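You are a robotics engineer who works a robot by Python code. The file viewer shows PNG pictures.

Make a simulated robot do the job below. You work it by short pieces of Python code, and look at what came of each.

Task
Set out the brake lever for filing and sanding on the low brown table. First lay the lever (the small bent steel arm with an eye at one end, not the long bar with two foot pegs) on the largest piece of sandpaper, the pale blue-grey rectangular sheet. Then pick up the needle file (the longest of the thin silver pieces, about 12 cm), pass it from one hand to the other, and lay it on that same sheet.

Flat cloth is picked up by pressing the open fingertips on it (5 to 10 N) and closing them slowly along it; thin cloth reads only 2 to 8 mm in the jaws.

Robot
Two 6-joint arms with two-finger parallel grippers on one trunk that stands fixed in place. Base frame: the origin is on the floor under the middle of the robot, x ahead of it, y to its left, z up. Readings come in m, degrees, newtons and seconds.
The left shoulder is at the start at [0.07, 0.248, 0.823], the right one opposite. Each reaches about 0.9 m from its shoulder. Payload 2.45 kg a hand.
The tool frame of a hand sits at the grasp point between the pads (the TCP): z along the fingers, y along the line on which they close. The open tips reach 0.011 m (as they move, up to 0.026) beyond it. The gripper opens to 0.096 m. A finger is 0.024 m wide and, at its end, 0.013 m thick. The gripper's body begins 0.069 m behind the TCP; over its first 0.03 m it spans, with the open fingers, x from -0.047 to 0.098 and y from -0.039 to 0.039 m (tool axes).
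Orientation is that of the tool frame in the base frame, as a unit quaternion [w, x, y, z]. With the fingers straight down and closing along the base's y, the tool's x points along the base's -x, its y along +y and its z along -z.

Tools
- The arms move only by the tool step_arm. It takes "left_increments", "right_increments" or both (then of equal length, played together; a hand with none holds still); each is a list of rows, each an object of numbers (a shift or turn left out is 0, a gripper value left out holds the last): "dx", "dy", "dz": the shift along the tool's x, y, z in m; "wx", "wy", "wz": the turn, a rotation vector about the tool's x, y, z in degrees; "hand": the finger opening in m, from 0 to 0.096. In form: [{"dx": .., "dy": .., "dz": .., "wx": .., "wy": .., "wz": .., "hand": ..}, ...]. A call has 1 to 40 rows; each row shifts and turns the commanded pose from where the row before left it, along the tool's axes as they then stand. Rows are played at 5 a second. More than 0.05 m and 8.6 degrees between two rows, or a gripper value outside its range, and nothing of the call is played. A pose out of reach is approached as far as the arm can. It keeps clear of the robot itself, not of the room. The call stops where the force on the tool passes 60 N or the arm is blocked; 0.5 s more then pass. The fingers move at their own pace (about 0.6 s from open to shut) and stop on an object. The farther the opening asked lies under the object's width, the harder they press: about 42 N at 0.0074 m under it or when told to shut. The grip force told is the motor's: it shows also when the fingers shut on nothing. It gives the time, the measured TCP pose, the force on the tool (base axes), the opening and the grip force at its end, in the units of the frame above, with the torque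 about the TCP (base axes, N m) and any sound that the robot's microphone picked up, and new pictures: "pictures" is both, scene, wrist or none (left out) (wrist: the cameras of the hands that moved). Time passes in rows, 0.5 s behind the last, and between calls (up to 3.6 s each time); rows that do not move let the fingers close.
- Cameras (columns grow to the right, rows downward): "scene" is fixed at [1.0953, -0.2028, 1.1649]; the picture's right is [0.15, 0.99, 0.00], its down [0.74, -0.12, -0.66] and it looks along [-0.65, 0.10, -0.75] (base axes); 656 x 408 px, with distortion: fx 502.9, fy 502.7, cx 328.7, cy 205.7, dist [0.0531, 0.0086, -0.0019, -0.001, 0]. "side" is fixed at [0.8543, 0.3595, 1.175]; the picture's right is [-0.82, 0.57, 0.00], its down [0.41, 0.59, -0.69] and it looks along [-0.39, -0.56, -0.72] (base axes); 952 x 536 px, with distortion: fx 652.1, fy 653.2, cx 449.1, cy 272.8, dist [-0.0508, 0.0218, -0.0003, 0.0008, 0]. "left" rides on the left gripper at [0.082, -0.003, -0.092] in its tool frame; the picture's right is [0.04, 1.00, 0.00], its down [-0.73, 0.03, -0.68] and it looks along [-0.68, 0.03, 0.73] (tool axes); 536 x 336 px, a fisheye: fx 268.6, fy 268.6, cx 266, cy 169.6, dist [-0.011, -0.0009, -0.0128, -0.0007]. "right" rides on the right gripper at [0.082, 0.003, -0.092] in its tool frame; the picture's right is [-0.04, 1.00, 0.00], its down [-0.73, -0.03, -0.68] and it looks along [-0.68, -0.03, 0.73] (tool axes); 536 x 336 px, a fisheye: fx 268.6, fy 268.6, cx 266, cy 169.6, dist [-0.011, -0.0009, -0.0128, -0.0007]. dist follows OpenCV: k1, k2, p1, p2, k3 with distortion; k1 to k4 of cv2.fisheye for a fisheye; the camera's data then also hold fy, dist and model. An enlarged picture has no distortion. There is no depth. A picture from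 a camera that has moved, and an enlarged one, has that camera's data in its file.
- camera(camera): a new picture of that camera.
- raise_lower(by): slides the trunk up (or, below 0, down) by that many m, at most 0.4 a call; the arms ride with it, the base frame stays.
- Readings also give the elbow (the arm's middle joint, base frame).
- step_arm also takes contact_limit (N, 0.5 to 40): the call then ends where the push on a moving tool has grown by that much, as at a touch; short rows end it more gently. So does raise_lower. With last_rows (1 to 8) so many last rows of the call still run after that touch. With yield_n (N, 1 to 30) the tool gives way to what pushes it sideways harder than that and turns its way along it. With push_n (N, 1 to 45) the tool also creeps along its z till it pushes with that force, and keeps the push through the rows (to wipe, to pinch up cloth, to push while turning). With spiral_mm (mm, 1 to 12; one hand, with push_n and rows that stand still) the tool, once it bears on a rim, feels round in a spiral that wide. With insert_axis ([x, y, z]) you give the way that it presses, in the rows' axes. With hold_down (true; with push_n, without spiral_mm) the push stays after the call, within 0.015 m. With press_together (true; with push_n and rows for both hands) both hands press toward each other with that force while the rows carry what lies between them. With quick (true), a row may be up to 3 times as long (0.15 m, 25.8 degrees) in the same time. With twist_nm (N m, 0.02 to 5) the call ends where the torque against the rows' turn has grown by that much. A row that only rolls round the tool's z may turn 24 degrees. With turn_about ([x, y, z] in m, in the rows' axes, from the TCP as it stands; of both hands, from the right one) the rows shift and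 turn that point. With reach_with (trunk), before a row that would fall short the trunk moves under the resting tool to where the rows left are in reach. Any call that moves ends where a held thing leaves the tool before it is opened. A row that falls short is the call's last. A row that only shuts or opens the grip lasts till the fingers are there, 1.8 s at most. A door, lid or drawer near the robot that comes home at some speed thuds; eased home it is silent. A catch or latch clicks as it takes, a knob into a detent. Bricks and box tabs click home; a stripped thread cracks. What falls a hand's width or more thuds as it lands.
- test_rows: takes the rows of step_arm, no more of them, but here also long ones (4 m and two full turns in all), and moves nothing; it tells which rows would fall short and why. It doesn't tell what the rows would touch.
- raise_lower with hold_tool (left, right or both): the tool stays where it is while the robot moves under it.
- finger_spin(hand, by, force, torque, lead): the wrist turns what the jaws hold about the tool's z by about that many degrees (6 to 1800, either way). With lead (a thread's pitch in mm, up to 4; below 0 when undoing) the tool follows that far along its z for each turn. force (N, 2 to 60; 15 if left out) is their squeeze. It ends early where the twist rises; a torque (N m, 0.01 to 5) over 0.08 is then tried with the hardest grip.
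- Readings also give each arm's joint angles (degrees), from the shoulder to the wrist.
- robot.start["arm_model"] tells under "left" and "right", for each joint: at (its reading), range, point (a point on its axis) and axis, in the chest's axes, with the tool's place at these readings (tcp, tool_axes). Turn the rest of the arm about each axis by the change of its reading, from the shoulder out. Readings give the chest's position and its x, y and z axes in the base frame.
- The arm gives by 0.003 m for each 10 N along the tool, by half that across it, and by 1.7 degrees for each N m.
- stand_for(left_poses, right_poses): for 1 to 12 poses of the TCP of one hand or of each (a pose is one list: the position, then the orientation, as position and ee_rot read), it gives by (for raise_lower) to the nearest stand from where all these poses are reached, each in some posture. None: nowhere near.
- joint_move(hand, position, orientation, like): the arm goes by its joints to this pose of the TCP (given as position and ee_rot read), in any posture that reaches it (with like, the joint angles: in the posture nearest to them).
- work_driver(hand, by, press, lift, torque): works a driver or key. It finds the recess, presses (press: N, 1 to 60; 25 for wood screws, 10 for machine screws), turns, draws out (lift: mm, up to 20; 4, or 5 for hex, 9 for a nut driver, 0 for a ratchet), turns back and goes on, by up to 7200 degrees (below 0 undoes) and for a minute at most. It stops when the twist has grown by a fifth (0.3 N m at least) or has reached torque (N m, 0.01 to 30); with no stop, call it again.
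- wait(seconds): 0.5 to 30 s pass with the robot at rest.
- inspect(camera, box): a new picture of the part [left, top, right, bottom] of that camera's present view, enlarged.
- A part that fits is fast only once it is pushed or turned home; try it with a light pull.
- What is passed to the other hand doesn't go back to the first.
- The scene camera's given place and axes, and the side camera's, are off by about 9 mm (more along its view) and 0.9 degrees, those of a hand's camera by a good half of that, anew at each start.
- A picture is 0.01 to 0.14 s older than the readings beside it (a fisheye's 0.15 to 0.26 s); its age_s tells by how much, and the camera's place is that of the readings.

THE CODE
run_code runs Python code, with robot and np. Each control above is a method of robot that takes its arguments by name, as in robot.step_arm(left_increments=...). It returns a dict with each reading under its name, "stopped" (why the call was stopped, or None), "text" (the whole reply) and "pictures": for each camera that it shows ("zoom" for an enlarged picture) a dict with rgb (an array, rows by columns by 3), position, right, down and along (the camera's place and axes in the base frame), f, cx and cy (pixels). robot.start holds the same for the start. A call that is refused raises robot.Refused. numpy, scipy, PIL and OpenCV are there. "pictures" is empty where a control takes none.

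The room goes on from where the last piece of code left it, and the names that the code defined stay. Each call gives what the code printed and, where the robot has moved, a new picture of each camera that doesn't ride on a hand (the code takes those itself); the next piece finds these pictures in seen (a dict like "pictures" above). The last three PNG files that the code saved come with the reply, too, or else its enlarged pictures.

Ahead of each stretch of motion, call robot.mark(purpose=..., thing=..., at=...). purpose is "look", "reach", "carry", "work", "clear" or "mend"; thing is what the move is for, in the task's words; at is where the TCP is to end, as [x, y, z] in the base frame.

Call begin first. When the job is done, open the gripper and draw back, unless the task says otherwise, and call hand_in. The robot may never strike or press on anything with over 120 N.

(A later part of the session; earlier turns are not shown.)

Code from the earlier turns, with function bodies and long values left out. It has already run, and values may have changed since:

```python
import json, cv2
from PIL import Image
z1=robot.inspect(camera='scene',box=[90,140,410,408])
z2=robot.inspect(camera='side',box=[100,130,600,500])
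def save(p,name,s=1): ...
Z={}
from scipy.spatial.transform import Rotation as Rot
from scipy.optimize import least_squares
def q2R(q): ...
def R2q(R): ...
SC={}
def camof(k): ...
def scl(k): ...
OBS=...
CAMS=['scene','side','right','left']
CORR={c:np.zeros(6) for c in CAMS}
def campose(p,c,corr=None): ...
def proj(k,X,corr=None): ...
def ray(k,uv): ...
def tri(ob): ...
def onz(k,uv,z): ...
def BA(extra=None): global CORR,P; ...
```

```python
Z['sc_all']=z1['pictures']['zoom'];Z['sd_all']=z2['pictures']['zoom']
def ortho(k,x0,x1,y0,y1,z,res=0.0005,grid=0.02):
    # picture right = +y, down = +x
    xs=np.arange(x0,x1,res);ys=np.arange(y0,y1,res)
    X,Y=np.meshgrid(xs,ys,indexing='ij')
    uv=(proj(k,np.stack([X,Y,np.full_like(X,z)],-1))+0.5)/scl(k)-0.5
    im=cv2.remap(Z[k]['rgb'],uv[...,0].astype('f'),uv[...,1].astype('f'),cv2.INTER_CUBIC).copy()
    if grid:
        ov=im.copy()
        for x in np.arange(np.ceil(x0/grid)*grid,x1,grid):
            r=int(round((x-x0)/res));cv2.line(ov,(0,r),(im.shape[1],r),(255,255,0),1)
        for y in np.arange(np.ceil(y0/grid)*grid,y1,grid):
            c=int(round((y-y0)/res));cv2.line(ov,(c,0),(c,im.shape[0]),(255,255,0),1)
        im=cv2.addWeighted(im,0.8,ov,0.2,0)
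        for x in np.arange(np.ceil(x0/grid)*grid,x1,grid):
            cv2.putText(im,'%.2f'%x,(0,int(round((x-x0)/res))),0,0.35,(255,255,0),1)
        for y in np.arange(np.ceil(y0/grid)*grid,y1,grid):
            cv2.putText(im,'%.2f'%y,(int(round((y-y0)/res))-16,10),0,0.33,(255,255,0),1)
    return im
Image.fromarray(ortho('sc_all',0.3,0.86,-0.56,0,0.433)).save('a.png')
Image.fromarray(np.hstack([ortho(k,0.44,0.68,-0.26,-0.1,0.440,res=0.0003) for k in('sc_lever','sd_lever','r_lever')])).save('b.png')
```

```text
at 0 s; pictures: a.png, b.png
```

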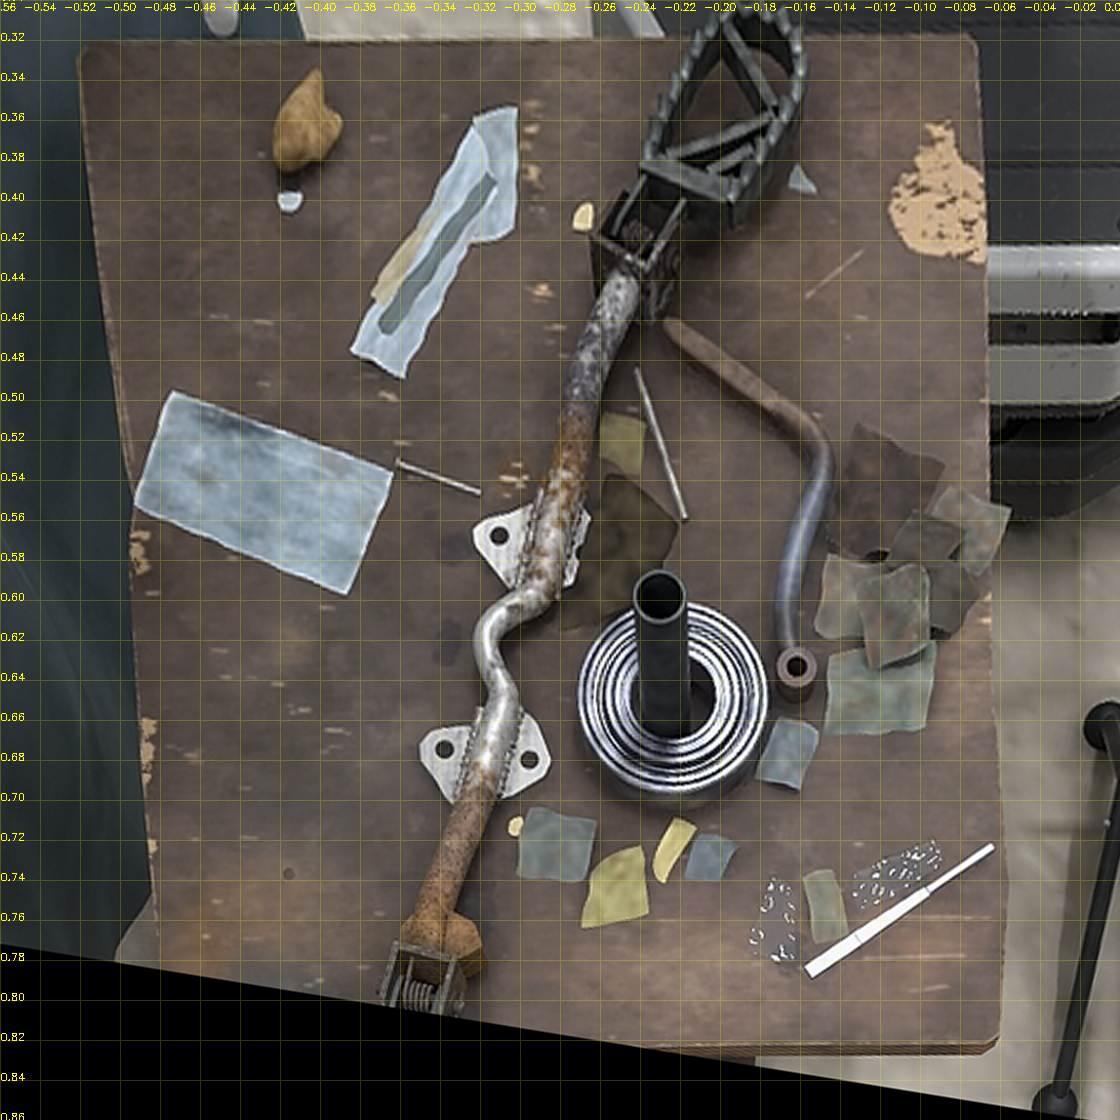

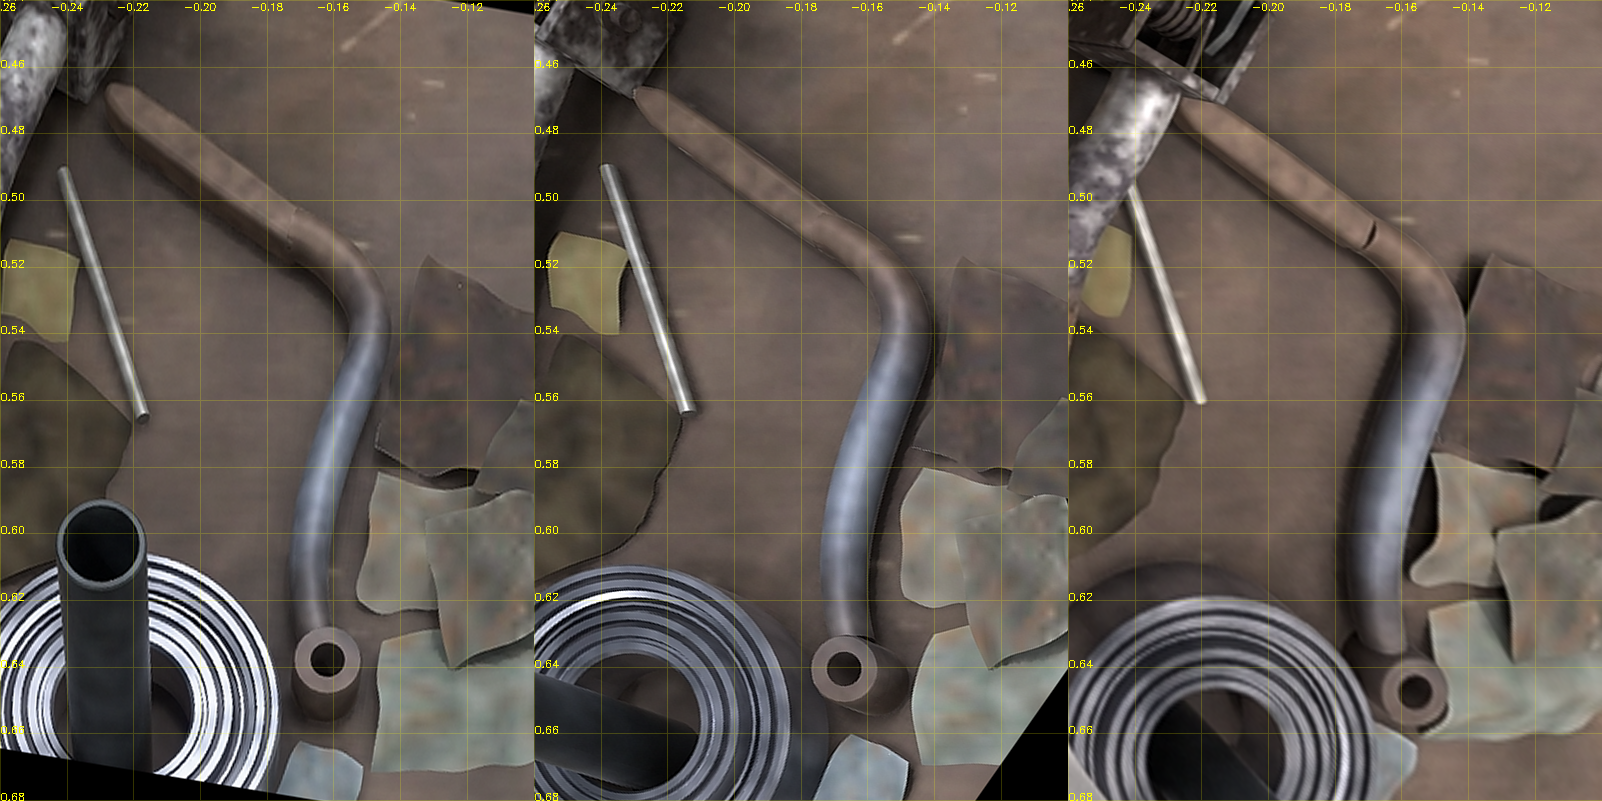

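```python
AM=robot.start['arm_model']
CH_R=np.array(robot.start['chest axes']).T; CH_P=np.array(robot.start['chest position'])
def fk(h,q,dz=0,pts=False):
    m=AM[h];R=np.eye(3);t=np.zeros(3);out=[]
    for i in range(7):
        a=np.array(m['axis'][i],float);p=np.array(m['point'][i])
        out.append(CH_R@(R@p+t)+CH_P+[0,0,dz])
        if np.linalg.norm(a)<.5: continue
        Ri=Rot.from_rotvec(a/np.linalg.norm(a)*np.radians(q[i]-m['at'][i])).as_matrix()
        t=R@(p-Ri@p)+t;R=R@Ri
    pos=CH_R@(R@np.array(m['tcp'])+t)+CH_P+[0,0,dz];RR=CH_R@R@np.array(m['tool_axes']).T
    return (pos,RR,out) if pts else (pos,RR)
IDX=[0,1,3,4,5,6]
def ik(h,p,R,q0=None,dz=0):
    q0=np.array(AM[h]['at'] if q0 is None else q0,float);rg=np.array(AM[h]['range'])[IDX]
    def f(x):
        q=np.zeros(7);q[IDX]=x;pp,RR=fk(h,q,dz)
        return np.r_[(pp-p)*5,Rot.from_matrix(R.T@RR).as_rotvec()]
    s=least_squares(f,np.clip(q0[IDX],rg[:,0]+.1,rg[:,1]-.1),bounds=(rg[:,0],rg[:,1]))
    q=np.zeros(7);q[IDX]=s.x;return q,float(np.linalg.norm(s.fun))
R0=np.diag([-1.,1,-1])
def ori(yaw,tilt=0,side=0):
    # yaw: heading of -tool x ; tilt>0 : fingers point forward along the heading
    return Rot.from_euler('z',yaw,degrees=True).as_matrix()@Rot.from_euler('x',side,degrees=True).as_matrix()@Rot.from_euler('y',-tilt,degrees=True).as_matrix()@R0
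print(fk('right',AM['right']['at']))
print(ori(0,30))
for dz in(0,-0.1,-0.2):
    for tilt in(20,25,30,35,40,45):
        q,e=ik('left',np.array([0.732,-0.076,0.452]),ori(-55.5,tilt),dz=dz);print(dz,tilt,q.round(0),round(e,3))
Z['sd_rg']=robot.inspect(camera='side',box=[240,0,440,145])['pictures']['zoom']
Z['sc_lg']=robot.inspect(camera='scene',box=[490,20,656,170])['pictures']['zoom']
Z['l_fing']=robot.inspect(camera='left',box=[80,90,440,260])['pictures']['zoom']
Z['r_fing']=robot.inspect(camera='right',box=[80,90,440,260])['pictures']['zoom']
save(Z['sd_rg'],'a.png');save(Z['sc_lg'],'b.png',1.5);save(Z['l_fing'],'c.png',2)
```

```text
(array([ 0.5088, -0.4325,  0.6374]), array([[-1.    , -0.0002,  0.0031],
       [-0.0002,  1.    , -0.0001],
       [-0.0031, -0.0001, -1.    ]]))
[[-0.866  0.     0.5  ]
 [ 0.     1.     0.   ]
 [-0.5    0.    -0.866]]
0 20 [ 79. -22.   0.  10.   9. -52. -38.] 0.035
0 25 [ 83. -22.   0.  20.  16. -44. -44.] 0.0
0 30 [ 88. -21.   0.  33.  29. -34. -56.] 0.0
0 35 [ 90. -21.   0.  40.  44. -28. -70.] 0.0
0 40 [ 91. -20.   0.  44.  62. -25. -88.] 0.0
0 45 [  91.  -20.    0.   48.   80.  -25. -106.] 0.0
-0.1 20 [ 95. -23.   0.  26.  17. -54. -41.] 0.024
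-0.1 25 [101. -23.   0.  39.  27. -43. -49.] 0.015
-0.1 30 [104. -23.   0.  47.  38. -36. -59.] 0.002
-0.1 35 [106. -23.   0.  52.  51. -31. -72.] 0.0
-0.1 40 [106. -22.   0.  57.  67. -29. -88.] 0.0
-0.1 45 [ 107.  -21.    0.   60.   83.  -29. -104.] 0.0
-0.2 20 [106. -23.   0.  28.  21. -61. -40.] 0.036
-0.2 25 [111. -23.   0.  41.  29. -51. -48.] 0.029
-0.2 30 [115. -23.   0.  49.  39. -44. -56.] 0.019
-0.2 35 [117. -23.   0.  56.  50. -38. -67.] 0.007
-0.2 40 [118. -23.   0.  61.  62. -35. -79.] 0.0
-0.2 45 [119. -22.   0.  65.  76. -33. -92.] 0.0
at 0 s; pictures: a.png, b.png, c.png
```

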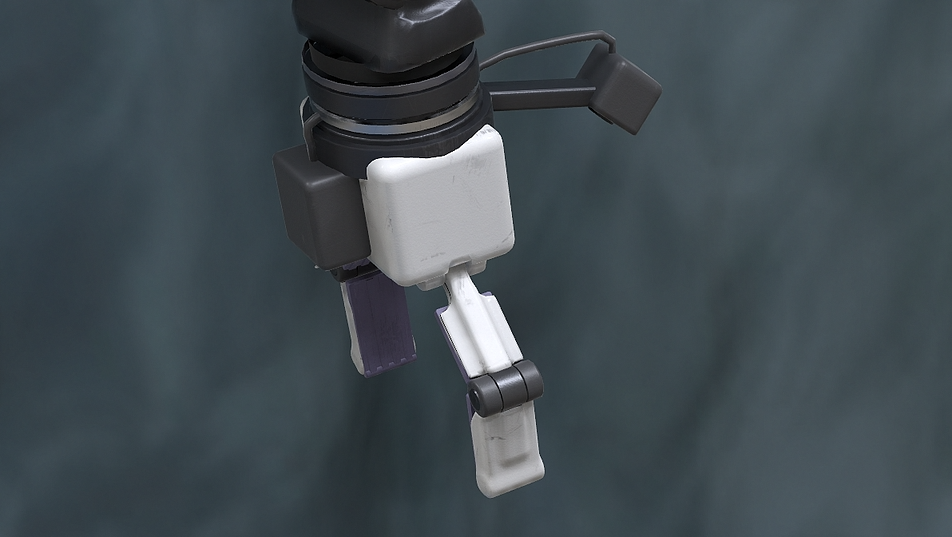

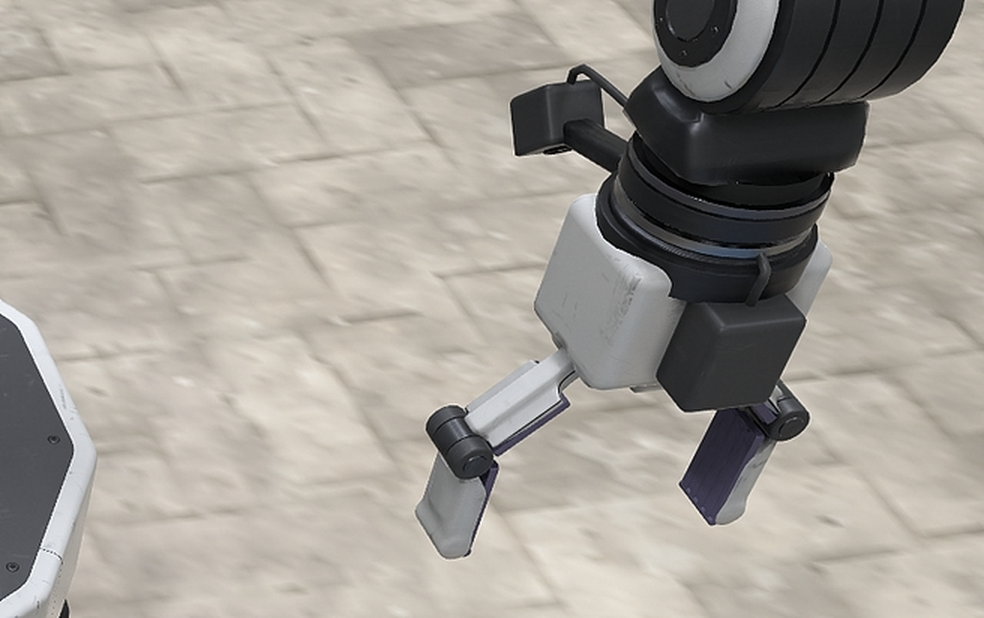

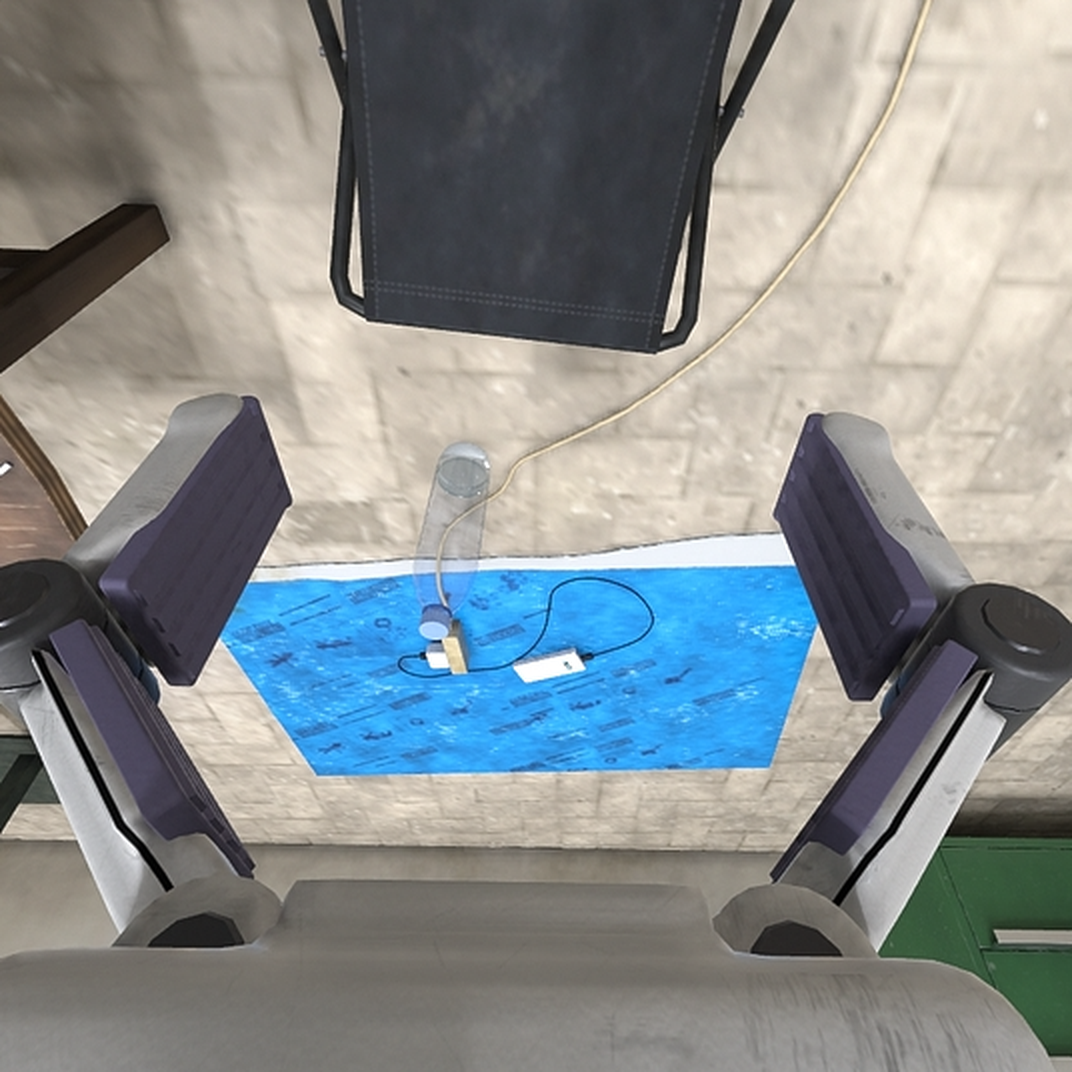

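```python
Z['sc_rg']=robot.inspect(camera='scene',box=[40,110,180,200])['pictures']['zoom']
Z['sd_lg']=robot.inspect(camera='side',box=[560,380,760,536])['pictures']['zoom']
save(Z['sc_rg'],'a.png',1.5);save(Z['sd_lg'],'b.png');save(Z['r_fing'],'c.png',2)
```

```text
at 0 s; pictures: a.png, b.png, c.png
```

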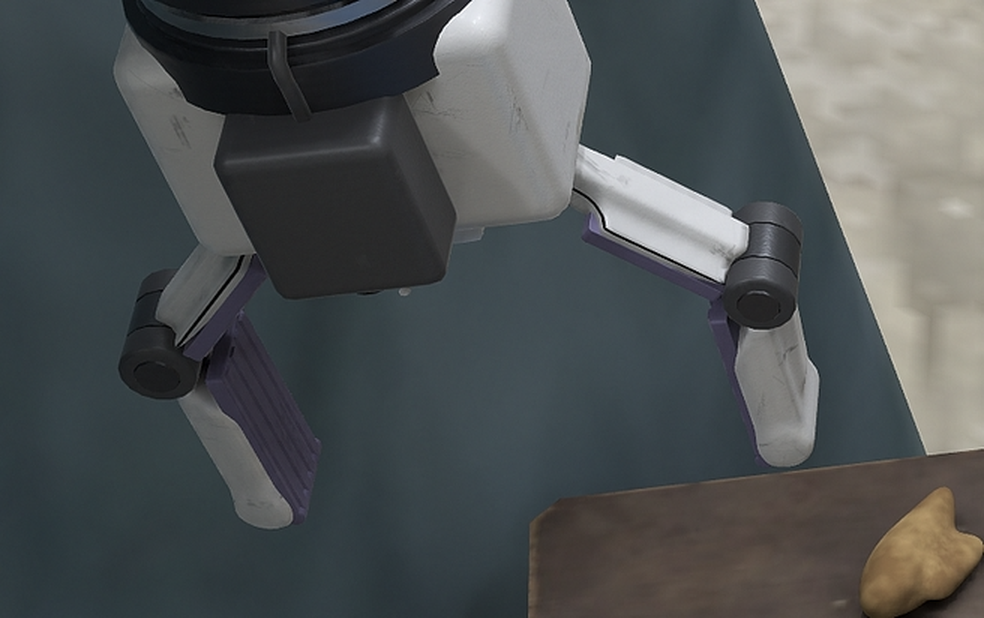

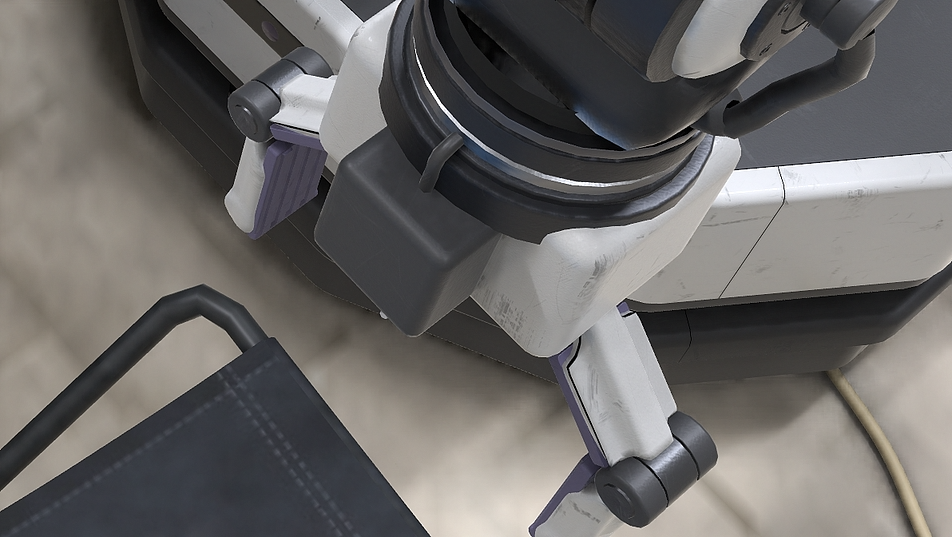

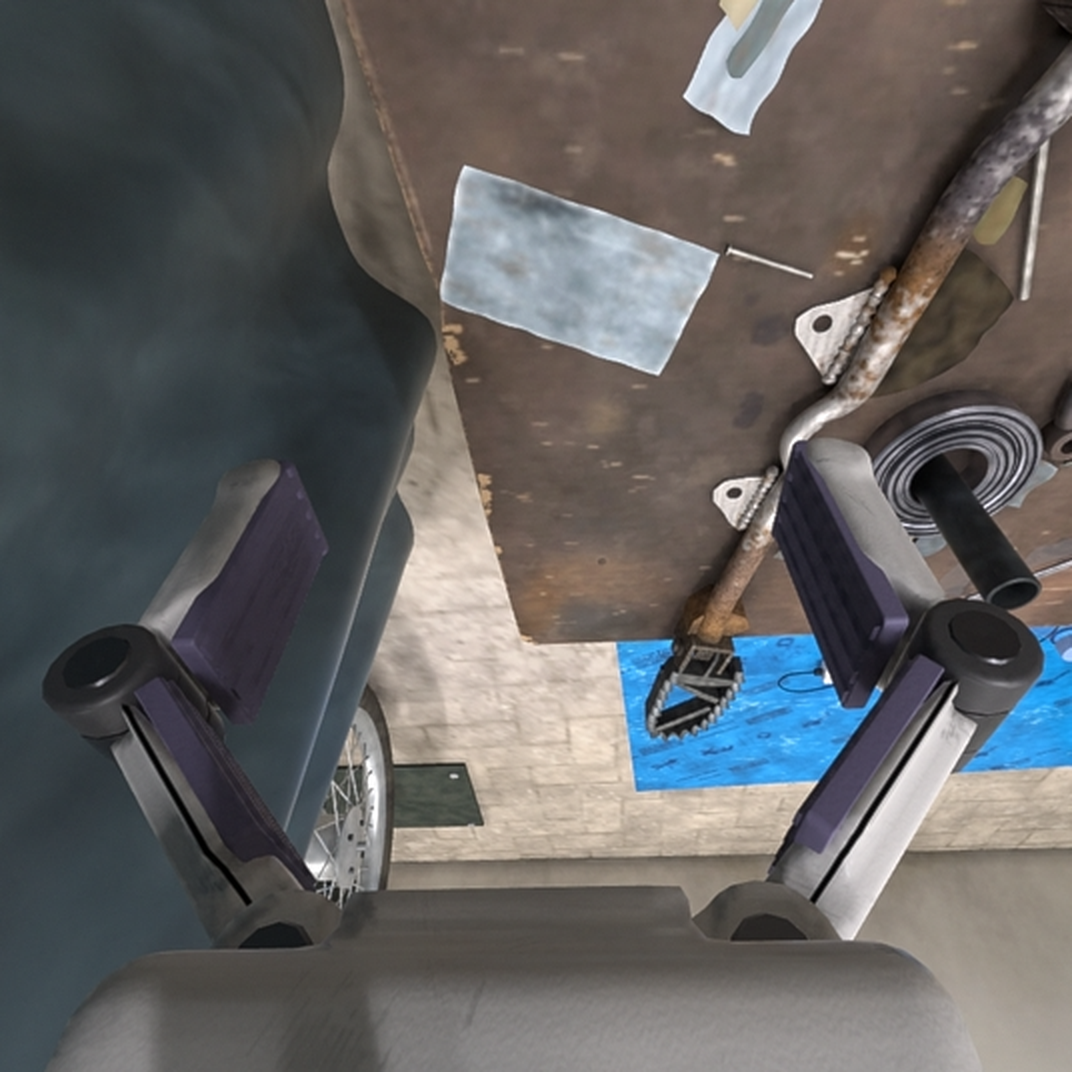

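```python
S=robot.start
def pose(h,r=None):
    r=r or S;return np.array(r[h+'_position']),q2R(r[h+'_ee_rot'])
PS={h:pose(h,robot.start) for h in('left','right')}
# tool-fixed observations: (picture, pose, kind, sx, sy, uv, opening)
TO=[('l_fing',PS['left'],'tip',1,-1,(257,397)),('l_fing',PS['left'],'tip',-1,-1,(293,503)),('l_fing',PS['left'],'tip',1,1,(807,414)),('l_fing',PS['left'],'tip',-1,1,(774,513)),
('r_fing',PS['right'],'tip',1,-1,(293,461)),('r_fing',PS['right'],'tip',-1,-1,(329,548)),('r_fing',PS['right'],'tip',1,1,(795,440)),('r_fing',PS['right'],'tip',-1,1,(771,533)),
('l_fing',PS['left'],'pb',-1,-1,(192,686)),('l_fing',PS['left'],'pb',-1,1,(849,700)),('r_fing',PS['right'],'pb',-1,-1,(252,723)),('r_fing',PS['right'],'pb',-1,1,(842,708)),
('l_fing',PS['left'],'jt',1,1,(1022,625)),('r_fing',PS['right'],'jt',1,1,(980,637)),('r_fing',PS['right'],'jt',1,-1,(96,661)),
('sc_rg',PS['right'],'jt',-1,-1,(157,377)),('sc_rg',PS['right'],'jt',-1,1,(759,306)),
('sc_rg',PS['right'],'tip',-1,-1,(305,523)),('sc_rg',PS['right'],'tip',1,-1,(322,443)),
('sd_rg',PS['right'],'tip',-1,-1,(366,378)),('sd_rg',PS['right'],'tip',1,-1,(416,359)),('sd_rg',PS['right'],'jt',-1,1,(474,398)),
('sc_lg',PS['left'],'jt',-1,-1,(476,465)),('sc_lg',PS['left'],'jt',-1,1,(792,428)),('sc_lg',PS['left'],'tip',1,1,(679,486)),('sc_lg',PS['left'],'tip',-1,1,(711,526)),
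('sd_lg',PS['left'],'jt',-1,-1,(242,119)),('sd_lg',PS['left'],'jt',-1,1,(617,502)),('sd_lg',PS['left'],'tip',-1,-1,(255,240)),('sd_lg',PS['left'],'tip',1,-1,(318,192))]
def BA(extra=None,verbose=True):
    global CORR,P,G
    names=list(OBS)
    g0=np.array([.011,.048,.011, .011,.048,-.027, .014,.06,-.033])
    x0=np.concatenate([CORR[c] for c in CAMS]+[tri(OBS[n]) for n in names]+[g0])
    def tores(corr,g):
        out=[]
        for k,(p,R),kind,sx,sy,uv in TO:
            v=g[{'tip':0,'pb':3,'jt':6}[kind]:][:3]*[sx,sy,1]
            out.append(proj(k,p+R@v,corr)-uv)
        return np.array(out)
    def res(x):
        corr={c:x[6*i:6*i+6] for i,c in enumerate(CAMS)};r=[]
        for c in CAMS:
            s=1 if c in('scene','side') else 0.6
            r+=list(corr[c][:3]/(np.array([.007,.007,.011])*s))+list(corr[c][3:]/(np.radians(0.7)*s))
        PP={n:x[24+3*i:27+3*i] for i,n in enumerate(names)}
        for n in names:
            for k,uv in OBS[n].items():
                r+=list((proj(k,PP[n],corr)-uv)/2.0)
        g=x[-9:];r+=list((g-g0)/np.array([.001,.0005,.001,.002,.001,.01,.003,.005,.01]))
        r+=list(tores(corr,g).ravel()/3)
        if extra: r+=extra(PP,corr)
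        return np.array(r)
    s=least_squares(res,x0,loss='soft_l1',f_scale=2,x_scale=0.01)
    CORR={c:s.x[6*i:6*i+6] for i,c in enumerate(CAMS)}
    P={n:s.x[24+3*i:27+3*i] for i,n in enumerate(names)};G=s.x[-9:]
    cov=np.linalg.inv(s.jac.T@s.jac)
    for c in CAMS: print(c,CORR[c][:3]*1000,np.degrees(CORR[c][3:]))
    print(G,np.linalg.norm(tores(CORR,G),axis=1).round(1))
    if verbose:
      for i,n in enumerate(names): print(n,P[n],np.sqrt(np.diag(cov))[24+3*i:27+3*i],[round(float(np.linalg.norm(proj(k,P[n])-uv)),1) for k,uv in OBS[n].items()])
def flat(PP,corr):
    zs=np.array([PP[n][2] for n in('A','B','C','D','st1','st2','gcorner','yg','pile')]);return list((zs-zs.mean())/0.0005)
BA(flat)
```

```text
scene [ 1.2988  0.9114 -2.3993] [ 0.0545 -0.0831  0.8347]
side [2.1841 0.1467 4.2977] [-0.4545  0.073   0.484 ]
right [ 5.4066 -4.3631  0.1551] [ 0.0372 -0.3108  0.2693]
left [ 5.6698  0.8521 11.8294] [ 0.0265 -0.5337  0.0106]
[ 0.0121  0.0484  0.0108  0.0098  0.0489 -0.0329  0.0134  0.0609 -0.0362] [1.7 2.3 1.6 2.7 1.2 0.7 2.6 0.9 1.9 1.3 0.5 1.4 1.1 3.3 0.7 0.7 1.7 1.5 0.7 1.3 0.9 0.9 2.2 0.8 2.  0.7 1.7 2.9 2.  2.3]
A [ 0.4952 -0.4683  0.4298] [0.0008 0.0006 0.0013] [0.3, 0.5, 0.3]
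B [ 0.5366 -0.3585  0.4298] [0.0008 0.0005 0.0013] [0.6, 0.6, 0.8]
C [ 0.5971 -0.3825  0.43  ] [0.0008 0.0005 0.0013] [0.4, 0.8, 0.3]
D [ 0.5513 -0.4883  0.4298] [0.0008 0.0006 0.0013] [0.9, 1.1, 0.7]
nailtip [ 0.5482 -0.3143  0.4311] [0.0008 0.0005 0.0013] [0.8, 0.9, 0.4]
nailhead [ 0.5339 -0.3553  0.4325] [0.0008 0.0005 0.0013] [1.4, 0.6, 0.9]
hole1 [ 0.5707 -0.3055  0.4334] [0.0007 0.0004 0.0013] [0.3, 0.3, 0.2, 0.4, 0.7]
hole2 [ 0.6768 -0.3335  0.4338] [0.0009 0.0007 0.0015] [0.1, 0.1]
st1 [ 0.4751 -0.3799  0.4297] [0.0008 0.0005 0.0013] [0.4, 0.8, 0.2]
st2 [ 0.4894 -0.3522  0.4298] [0.0008 0.0005 0.0013] [0.4, 0.7, 0.2]
eye [ 0.6434 -0.1585  0.4437] [0.0006 0.0005 0.0013] [0.8, 0.6, 0.9, 0.6, 1.7]
fn [ 0.7258 -0.061   0.4317] [0.0007 0.0005 0.0013] [0.8, 1.5, 0.8]
fw1 [ 0.7854 -0.1548  0.4315] [0.0007 0.0006 0.0014] [0.2, 0.9, 0.7]
fw2 [ 0.7906 -0.1512  0.4315] [0.0007 0.0006 0.0014] [0.7, 1.1, 0.6]
fstep [ 0.7479 -0.0935  0.432 ] [0.0007 0.0005 0.0013] [1.1, 0.5, 0.7]
gcorner [ 0.6646 -0.0937  0.4297] [0.0007 0.0005 0.0012] [1.7, 1.6, 0.7, 1.6]
rodend [ 0.5622 -0.2131  0.4323] [0.0007 0.0005 0.0013] [1.5, 0.9, 1.5, 2.1]
rodend2 [ 0.4885 -0.2362  0.4317] [0.0012 0.0007 0.0019] [0.1, 0.1]
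yg [ 0.7685 -0.1329  0.4297] [0.0007 0.0006 0.0013] [1.1, 0.5, 1.2]
pile [ 0.557  -0.0505  0.4299] [0.0007 0.0005 0.0013] [1.4, 1.0, 0.3, 1.0]
brown [ 0.5185 -0.1265  0.4358] [0.0008 0.0005 0.0013] [2.7, 2.2, 2.3, 4.7]
tube [ 0.6654 -0.2225  0.5274] [0.0009 0.0007 0.0016] [0.7, 0.8]
ltip [ 0.4683 -0.2231  0.4362] [0.0013 0.0007 0.0019] [0.5, 0.6]
at 0 s; pictures: none, as the robot has not moved
```

```python
ZT=0.4293
LV=np.array([(0.4715,-0.2185),(0.510,-0.1665),(0.521,-0.152),(0.538,-0.1445),(0.561,-0.1505),(0.581,-0.158),(0.601,-0.162),(0.621,-0.163),(0.634,-0.161)])
EYE=P['eye'][:2].copy()
def dens(L,step=0.003):
    s=np.r_[0,np.cumsum(np.linalg.norm(np.diff(L,axis=0),axis=1))];t=np.arange(0,s[-1],step)
    return np.c_[np.interp(t,s,L[:,0]),np.interp(t,s,L[:,1])]
LP=np.vstack([dens(LV),EYE+0.004*np.c_[np.cos(np.arange(7)*.9),np.sin(np.arange(7)*.9)]])
COM=LP.mean(0);print('com',COM)
ims=[]
for k in('sc_lever','sd_lever','r_lever'):
    im=ortho(k,0.44,0.68,-0.26,-0.1,0.437,res=0.0003)
    for p in LP: cv2.circle(im,(int((p[1]+.26)/.0003),int((p[0]-.44)/.0003)),1,(255,0,0),-1)
    ims.append(im)
Image.fromarray(np.hstack(ims)).save('b.png')
SH=np.array([P[n][:2] for n in 'ABCD']);SCN=SH.mean(0);print(SCN)
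def inside(X):
    X=np.atleast_2d(X);d=[]
    for i in range(4):
        e=SH[(i+1)%4]-SH[i];n=np.array([e[1],-e[0]])/np.linalg.norm(e)
        if (SCN-SH[i])@n<0:n=-n
        d.append((X-SH[i])@n)
    return np.min(d,0)
def r2(a): a=np.radians(a);return np.array([[np.cos(a),-np.sin(a)],[np.sin(a),np.cos(a)]])
OBST=np.vstack([dens(np.array([P['nailhead'][:2],P['nailtip'][:2]])),dens(np.array([(0.41,-0.345),P['st1'][:2],P['st2'][:2],(0.42,-0.30)])),dens(np.array([(0.5,-0.28),(0.57,-0.321),(0.63,-0.32),(0.675,-0.348),(0.76,-0.35)]))])
from scipy.optimize import differential_evolution
from scipy.spatial.distance import cdist
def layout(x):
    c=SCN+x[:2];L=(LP-COM)@r2(x[2]).T+c
    fc=SCN+x[3:5];d=r2(x[5])[:,0];n=r2(x[5])[:,1]
    F=fc+np.linspace(-.055,.055,23)[:,None]*d
    Fg=np.array([fc+(x[6]+a)*d+b*n for a in(-.012,0,.012) for b in(-.022,0,.022)])
    return c,L,fc,F,Fg
def cost(x,v=False):
    c,L,fc,F,Fg=layout(x)
    fl=np.mean(1/(1+np.exp(-inside(L)/.003)));ff=np.mean(1/(1+np.exp(-inside(F)/.002)))
    m1=inside(c)[0];m2=inside(fc)[0]
    g1=cdist(L,F).min()-.0065-.003;g2=cdist(L,Fg).min()-.0065;g3=cdist(L,OBST).min()-.0065
    edge=(L[:,1]-np.interp(L[:,0],[.33,.55,.76],[-.517,-.49,-.48])).min()-.0065
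    pen=sum(max(0,a-b) for a,b in((.005,g1),(.002,g2),(.006,g3),(.003,edge),(.016,m1),(.011,m2)))
    if v: print(x.round(3),'frac',round(fl,2),round(ff,2),'m',np.round([m1,m2,g1,g2,g3,edge],4))
    return -(fl+0.6*ff+8*m1+8*m2)+100*pen
SOL=[]
for lo,hi in((-180,-120),(-120,-60),(-60,0),(0,60),(60,120),(120,180)):
    s=differential_evolution(cost,[(-.05,.05),(-.05,.05),(lo,hi),(-.04,.04),(-.04,.04),(30,110),(-.04,.01)],seed=1,maxiter=120,popsize=12,tol=1e-3,polish=False)
    cost(s.x,True);SOL.append(s.x)
def drawlay(x):
    im=ortho('sc_all',0.42,0.68,-0.54,-0.28,0.43)
    c,L,fc,F,Fg=layout(x);px=lambda p:(int((p[1]+.54)/.0005),int((p[0]-.42)/.0005))
    for p in L: cv2.circle(im,px(p),13,(70,70,100),-1)
    cv2.line(im,px(F[0]),px(F[-1]),(255,255,255),10);cv2.circle(im,px(c),4,(255,0,0),-1)
    cv2.polylines(im,[np.array([px(Fg[i]) for i in(0,2,8,6)])],True,(0,255,0),1);return im
ims=[drawlay(x) for x in SOL]
Image.fromarray(np.vstack([np.hstack(ims[:3]),np.hstack(ims[3:])])).save('a.png')
```

```text
com [ 0.5521 -0.1671]
[ 0.5451 -0.4244]
[  -0.017   -0.026 -162.612    0.006    0.016   56.384   -0.032] frac 0.61 0.87 m [0.0243 0.0315 0.005  0.0028 0.0503 0.0068]
[  0.008   0.026 -60.836  -0.003  -0.007  97.786   0.004] frac 0.35 0.98 m [ 0.0292  0.0309  0.005   0.005  -0.0047  0.003 ]
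[  0.01    0.025 -33.228  -0.006  -0.015  90.925  -0.037] frac 0.32 0.89 m [0.0313 0.0307 0.005  0.0498 0.006  0.0332]
[ 0.017  0.025 17.072 -0.001 -0.015 52.352  0.01 ] frac 0.62 0.9 m [0.0254 0.0265 0.005  0.002  0.0179 0.0178]
[  0.008   0.02  119.978  -0.011  -0.026 109.953  -0.022] frac 0.38 0.73 m [0.0317 0.0296 0.005  0.0074 0.006  0.0312]
[ -0.025  -0.024 179.991   0.004   0.009  36.825  -0.008] frac 0.44 0.96 m [0.016  0.0313 0.005  0.0021 0.0685 0.0142]
at 0 s; pictures: b.png, a.png
```

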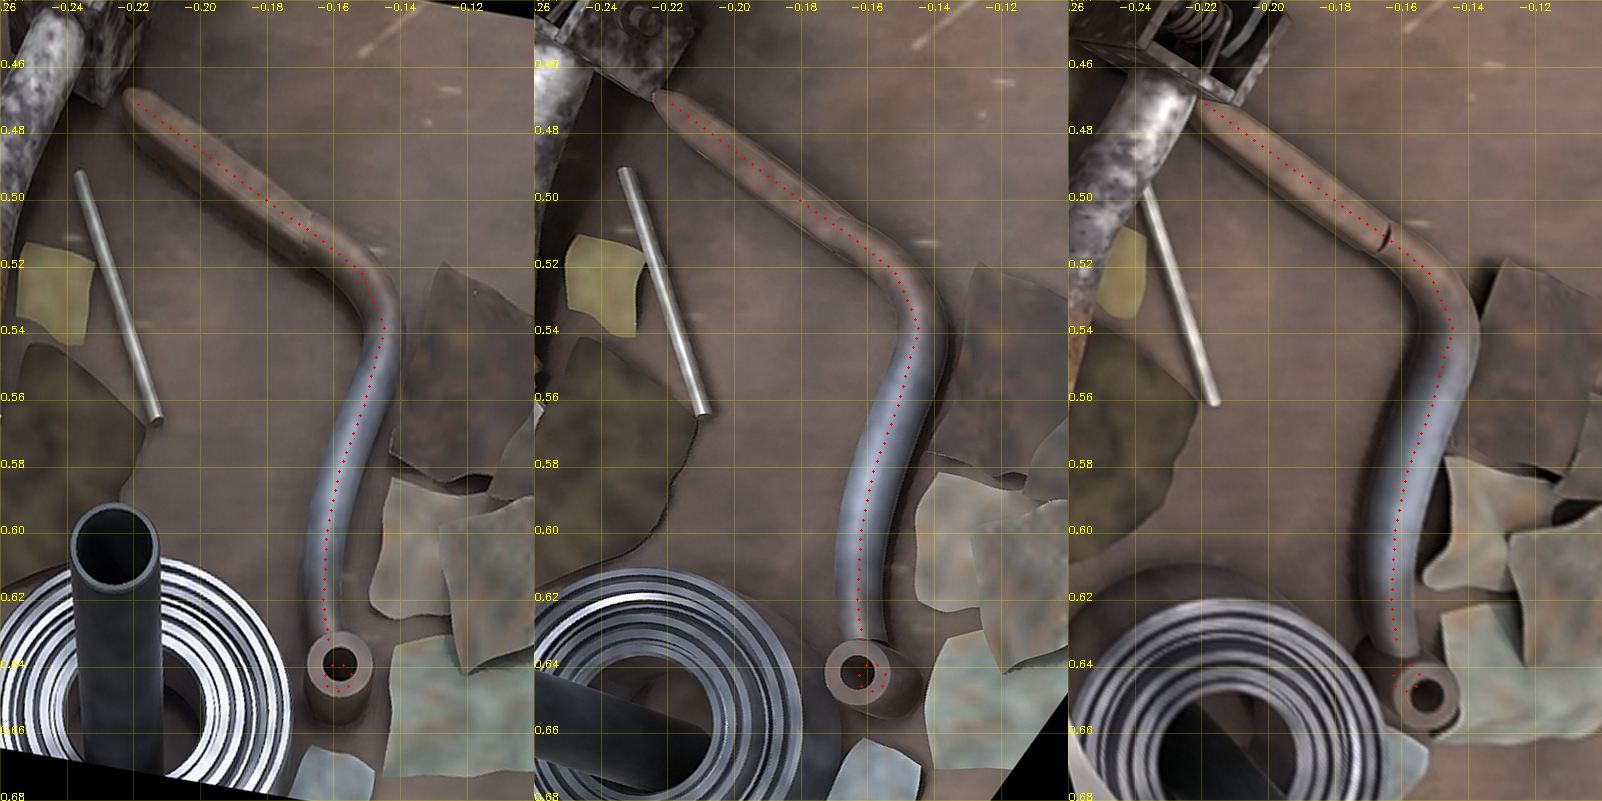

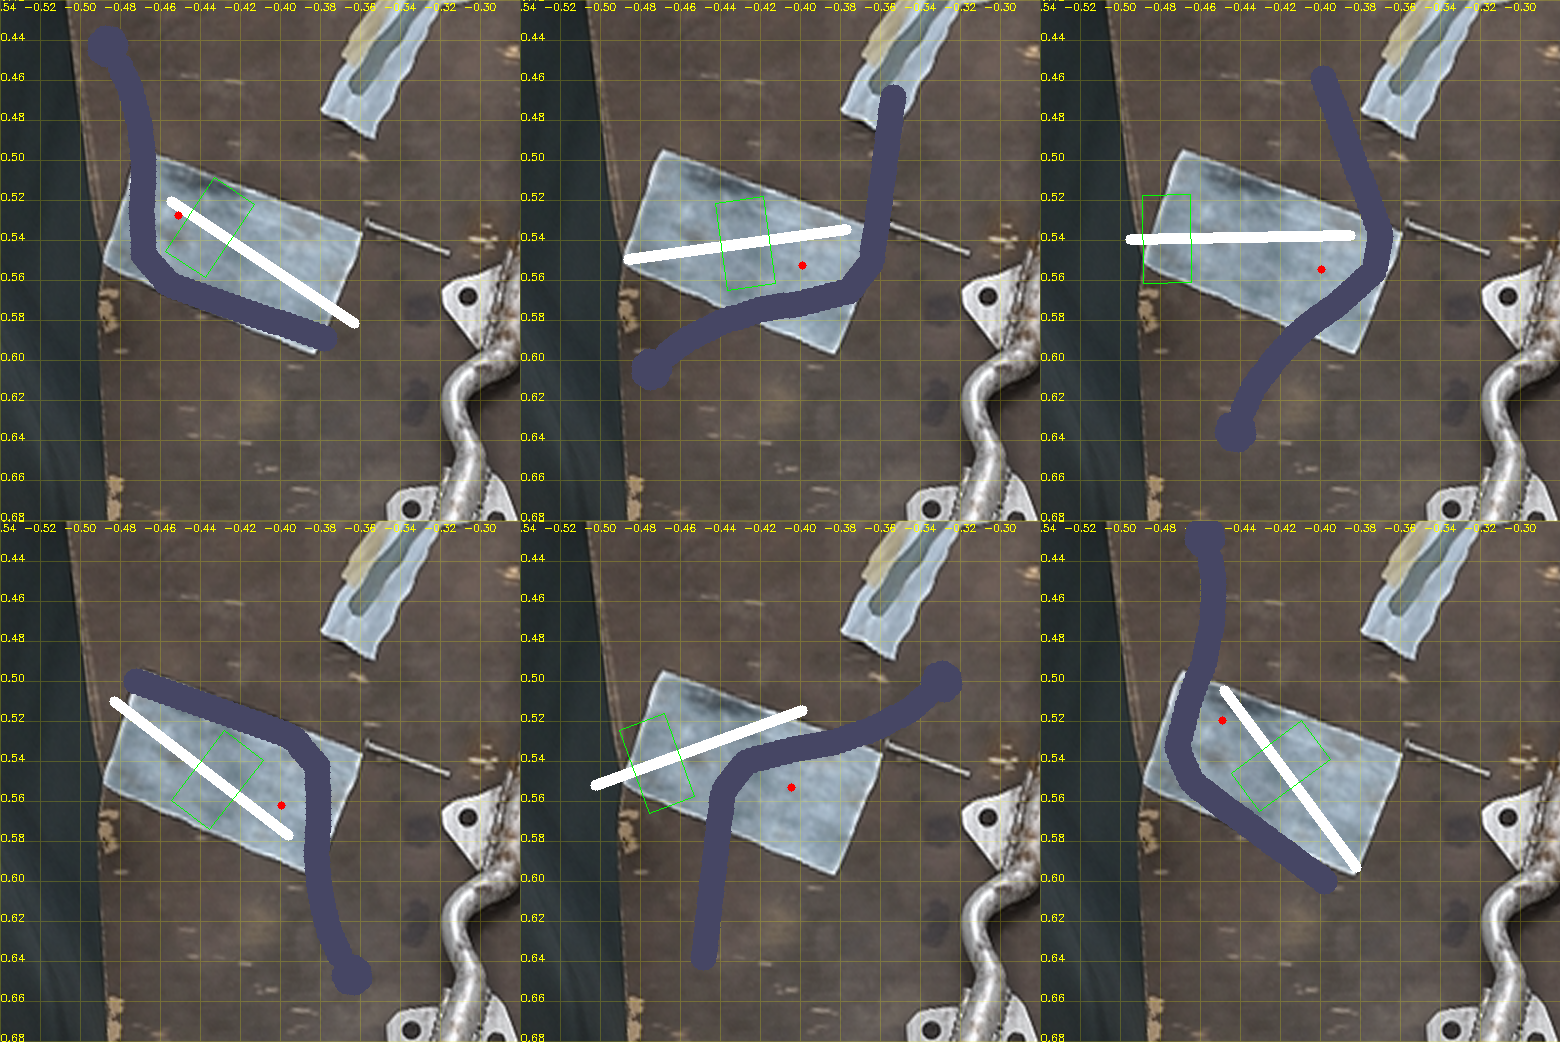

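```python
def cost2(x,v=False):
    c,L,fc,F,Fg=layout(x)
    e=(F[:,1]-np.interp(F[:,0],[.33,.55,.76],[-.517,-.49,-.48])).min()
    ped=inside(L[3:30]).min()
    if v: print('file edge',e,'pedal in',ped)
    return cost(x,v)+100*max(0,0.001-e)+100*max(0,0.006-ped)
ims=[];SOL=[]
for g in(-0.028,-0.038):
    s=differential_evolution(cost2,[(0,.04),(0,.05),(0,35),(-.02,.02),(-.03,.02),(40,90),(g-.001,g)],seed=1,maxiter=150,popsize=14,tol=1e-4,polish=False)
    cost2(s.x,True);SOL.append(s.x);ims.append(drawlay(s.x))
Image.fromarray(np.hstack(ims)).save('a.png')
print('bracket top',tri(dict(sd_lever=(625,55),r_lever=(412,382))),proj('sc_lever',tri(dict(sd_lever=(625,55),r_lever=(412,382)))))
print('bracket bot',tri(dict(sd_lever=(626,111),sc_lever=(265,106))))
p,R=PS['left']
for uv in((192,945),(797,955)):
    o,d=ray('l_fing',uv);o=R.T@(o-p);d=R.T@d;print('pivot',o+d*(0.009-o[0])/d[0])
for nm,h,p,R in[('lever','right',[.510,-.1665,.457],ori(53.5)),('place','right',[.525,-.412,.458],ori(70)),('file','left',[.734,-.073,.458],ori(-55.5,33)),
  ('hoL','left',[.68,-.06,.56],ori(-80,33)),('hoL','left',[.66,-.05,.56],ori(-90,33)),('hoR','right',[.66,-.12,.56],ori(90)),('hoR','right',[.692,-.129,.56],ori(100)),('fplace','right',[.54,-.465,.457],ori(65))]:
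    q,e=ik(h,np.array(p),R);print(nm,q.round(0),round(e,4),fk(h,q,pts=True)[2][3])
```

```text
file edge 0.0011497202442125598 pedal in 0.006012775658786951
[ 0.019  0.026 16.102  0.004 -0.019 62.003 -0.028] frac 0.62 0.86 m [0.0237 0.0199 0.005  0.002  0.0172 0.0194]
file edge 0.0010801128725114184 pedal in 0.006027230510980302
[ 0.02   0.027 15.869  0.003 -0.019 63.283 -0.039] frac 0.62 0.86 m [0.0236 0.0211 0.005  0.002  0.0165 0.0204]
bracket top [ 0.4672 -0.2293  0.4642] [254.1314  41.8264]
bracket bot [ 0.4676 -0.2292  0.4319]
pivot [ 0.009  -0.0261 -0.0699]
pivot [ 0.009   0.0259 -0.0697]
lever [117. -14.   0. 104.  28. -14. -68.] 0.0 [ 0.4099 -0.1555  0.9596]
place [116.  26.   0.  96. -32. -21. -63.] 0.0 [ 0.3874 -0.4123  0.9454]
file [ 90. -21.   0.  38.  38. -30. -64.] 0.0 [0.4217 0.1141 0.796 ]
hoL [109. -21.   0.  59.  54. -45. -98.] 0.0 [0.4125 0.1162 0.9123]
hoL [ 110.  -20.    0.   61.   53.  -50. -107.] 0.0 [0.4137 0.1224 0.9165]
hoR [116. -14.   0.  68.   8. -48. -83.] 0.0 [ 0.4122 -0.156   0.9539]
hoR [ 114.  -10.    0.   65. -164.   46.   78.] 0.1517 [ 0.421  -0.1824  0.9463]
fplace [114.  31.   0.  87. -28. -27. -68.] 0.0 [ 0.3765 -0.4416  0.9291]
at 0 s; pictures: a.png
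```

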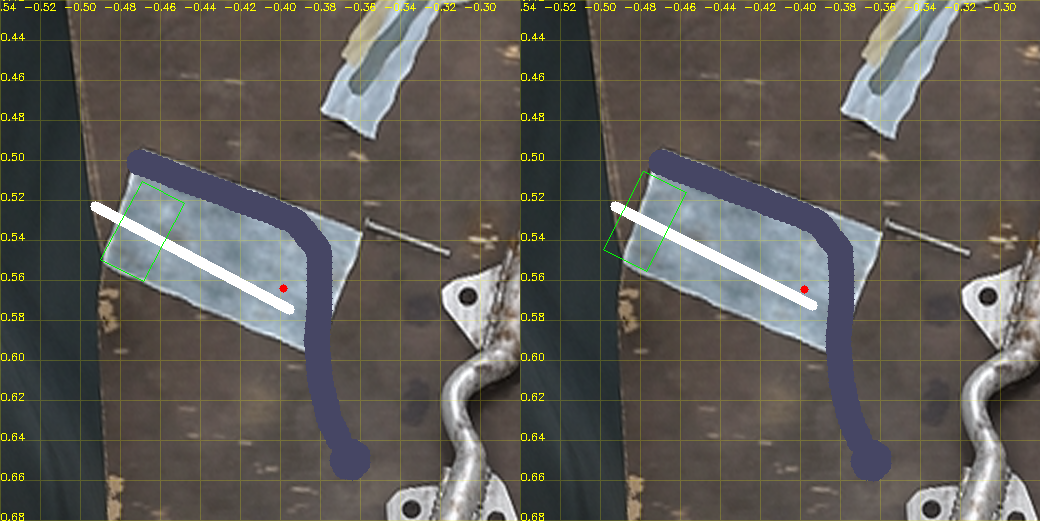

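```python
from scipy.special import comb
def rows_from(p,R,poses,hands=None):
    rows=[]
    for i,(p2,R2) in enumerate(poses):
        d=R.T@(p2-p);w=np.degrees(Rot.from_matrix(R.T@R2).as_rotvec())
        r=dict(dx=d[0],dy=d[1],dz=d[2],wx=w[0],wy=w[1],wz=w[2]);r={k:float(v) for k,v in r.items()}
        if hands is not None and hands[i] is not None: r['hand']=float(hands[i])
        rows.append(r);p,R=p2,R2
    return rows
def sm(t): t=np.clip(t,0,1);return t*t*(3-2*t)
def path(p,R,ctrl,R2,n=None,rot=(0,1),vmax=0.04,wmax=7.5):
    C=np.array([p]+[np.array(c,float) for c in ctrl]);m=len(C)-1
    u=np.linspace(0,1,400)[:,None];B=sum(comb(m,i)*u**i*(1-u)**(m-i)*C[i] for i in range(m+1))
    s=np.r_[0,np.cumsum(np.linalg.norm(np.diff(B,axis=0),axis=1))]+np.linspace(0,1e-9,400)
    rv=Rot.from_matrix(R2@R.T).as_rotvec()
    for N in ([n] if n else range(2,41)):
        t=np.arange(1,N+1)/N;out=[]
        for ti in t:
            a=sm(ti);b=sm((ti-rot[0])/(rot[1]-rot[0]))
            out.append((np.array([np.interp(a*s[-1],s,B[:,j]) for j in range(3)]),Rot.from_rotvec(rv*b).as_matrix()@R))
        rr=rows_from(p,R,out)
        if max(np.linalg.norm([r['dx'],r['dy'],r['dz']]) for r in rr)<=vmax and max(np.linalg.norm([r['wx'],r['wy'],r['wz']]) for r in rr)<=wmax: break
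    return out
def show(r):
    global S
    S={**S,**r}
    print(r['text'])
def chk(h,poses):
    q=S[h+'_joint angles'];dz=S['chest position'][2]-CH_P[2]
    for p,R in poses:
        q,e=ik(h,p,R,q,dz);print(p,q.round(0),round(e,3))
GL=np.array([0.5095,-0.167])
p,R=pose('right')
ps=path(p,R,[[0.51,-0.25,0.635],[*GL,0.60],[*GL,0.505]],ori(53.5),rot=(0,0.9))
rows=rows_from(p,R,ps,[None]*3+[0.036]*(len(ps)-3))
chk('right',ps[::2])
t=robot.test_rows(right_increments=rows);print(t['text'],t.keys())
```

```text
[ 0.5111 -0.427   0.6349] [143.  33.   0. 104. -40. -42.  10.] 0.0
[ 0.5108 -0.3877  0.6341] [142.  26.   0. 107. -35. -38.   4.] 0.0
[ 0.5104 -0.3233  0.6292] [141.  15.   0. 110. -22. -31. -11.] 0.0
[ 0.51   -0.2496  0.6131] [138.   0.   0. 112.  -1. -26. -34.] 0.0
[ 0.5096 -0.1897  0.5748] [133. -11.   0. 111.  20. -24. -56.] 0.0
[ 0.5095 -0.1685  0.5261] [127. -15.   0. 108.  28. -20. -67.] 0.0
[ 0.5095 -0.167   0.505 ] [124. -15.   0. 107.  28. -18. -68.] 0.0
every row is in reach dict_keys(['stopped', 'text', 'every row is in reach', 'pictures'])
at 0 s; pictures: scene, side
```

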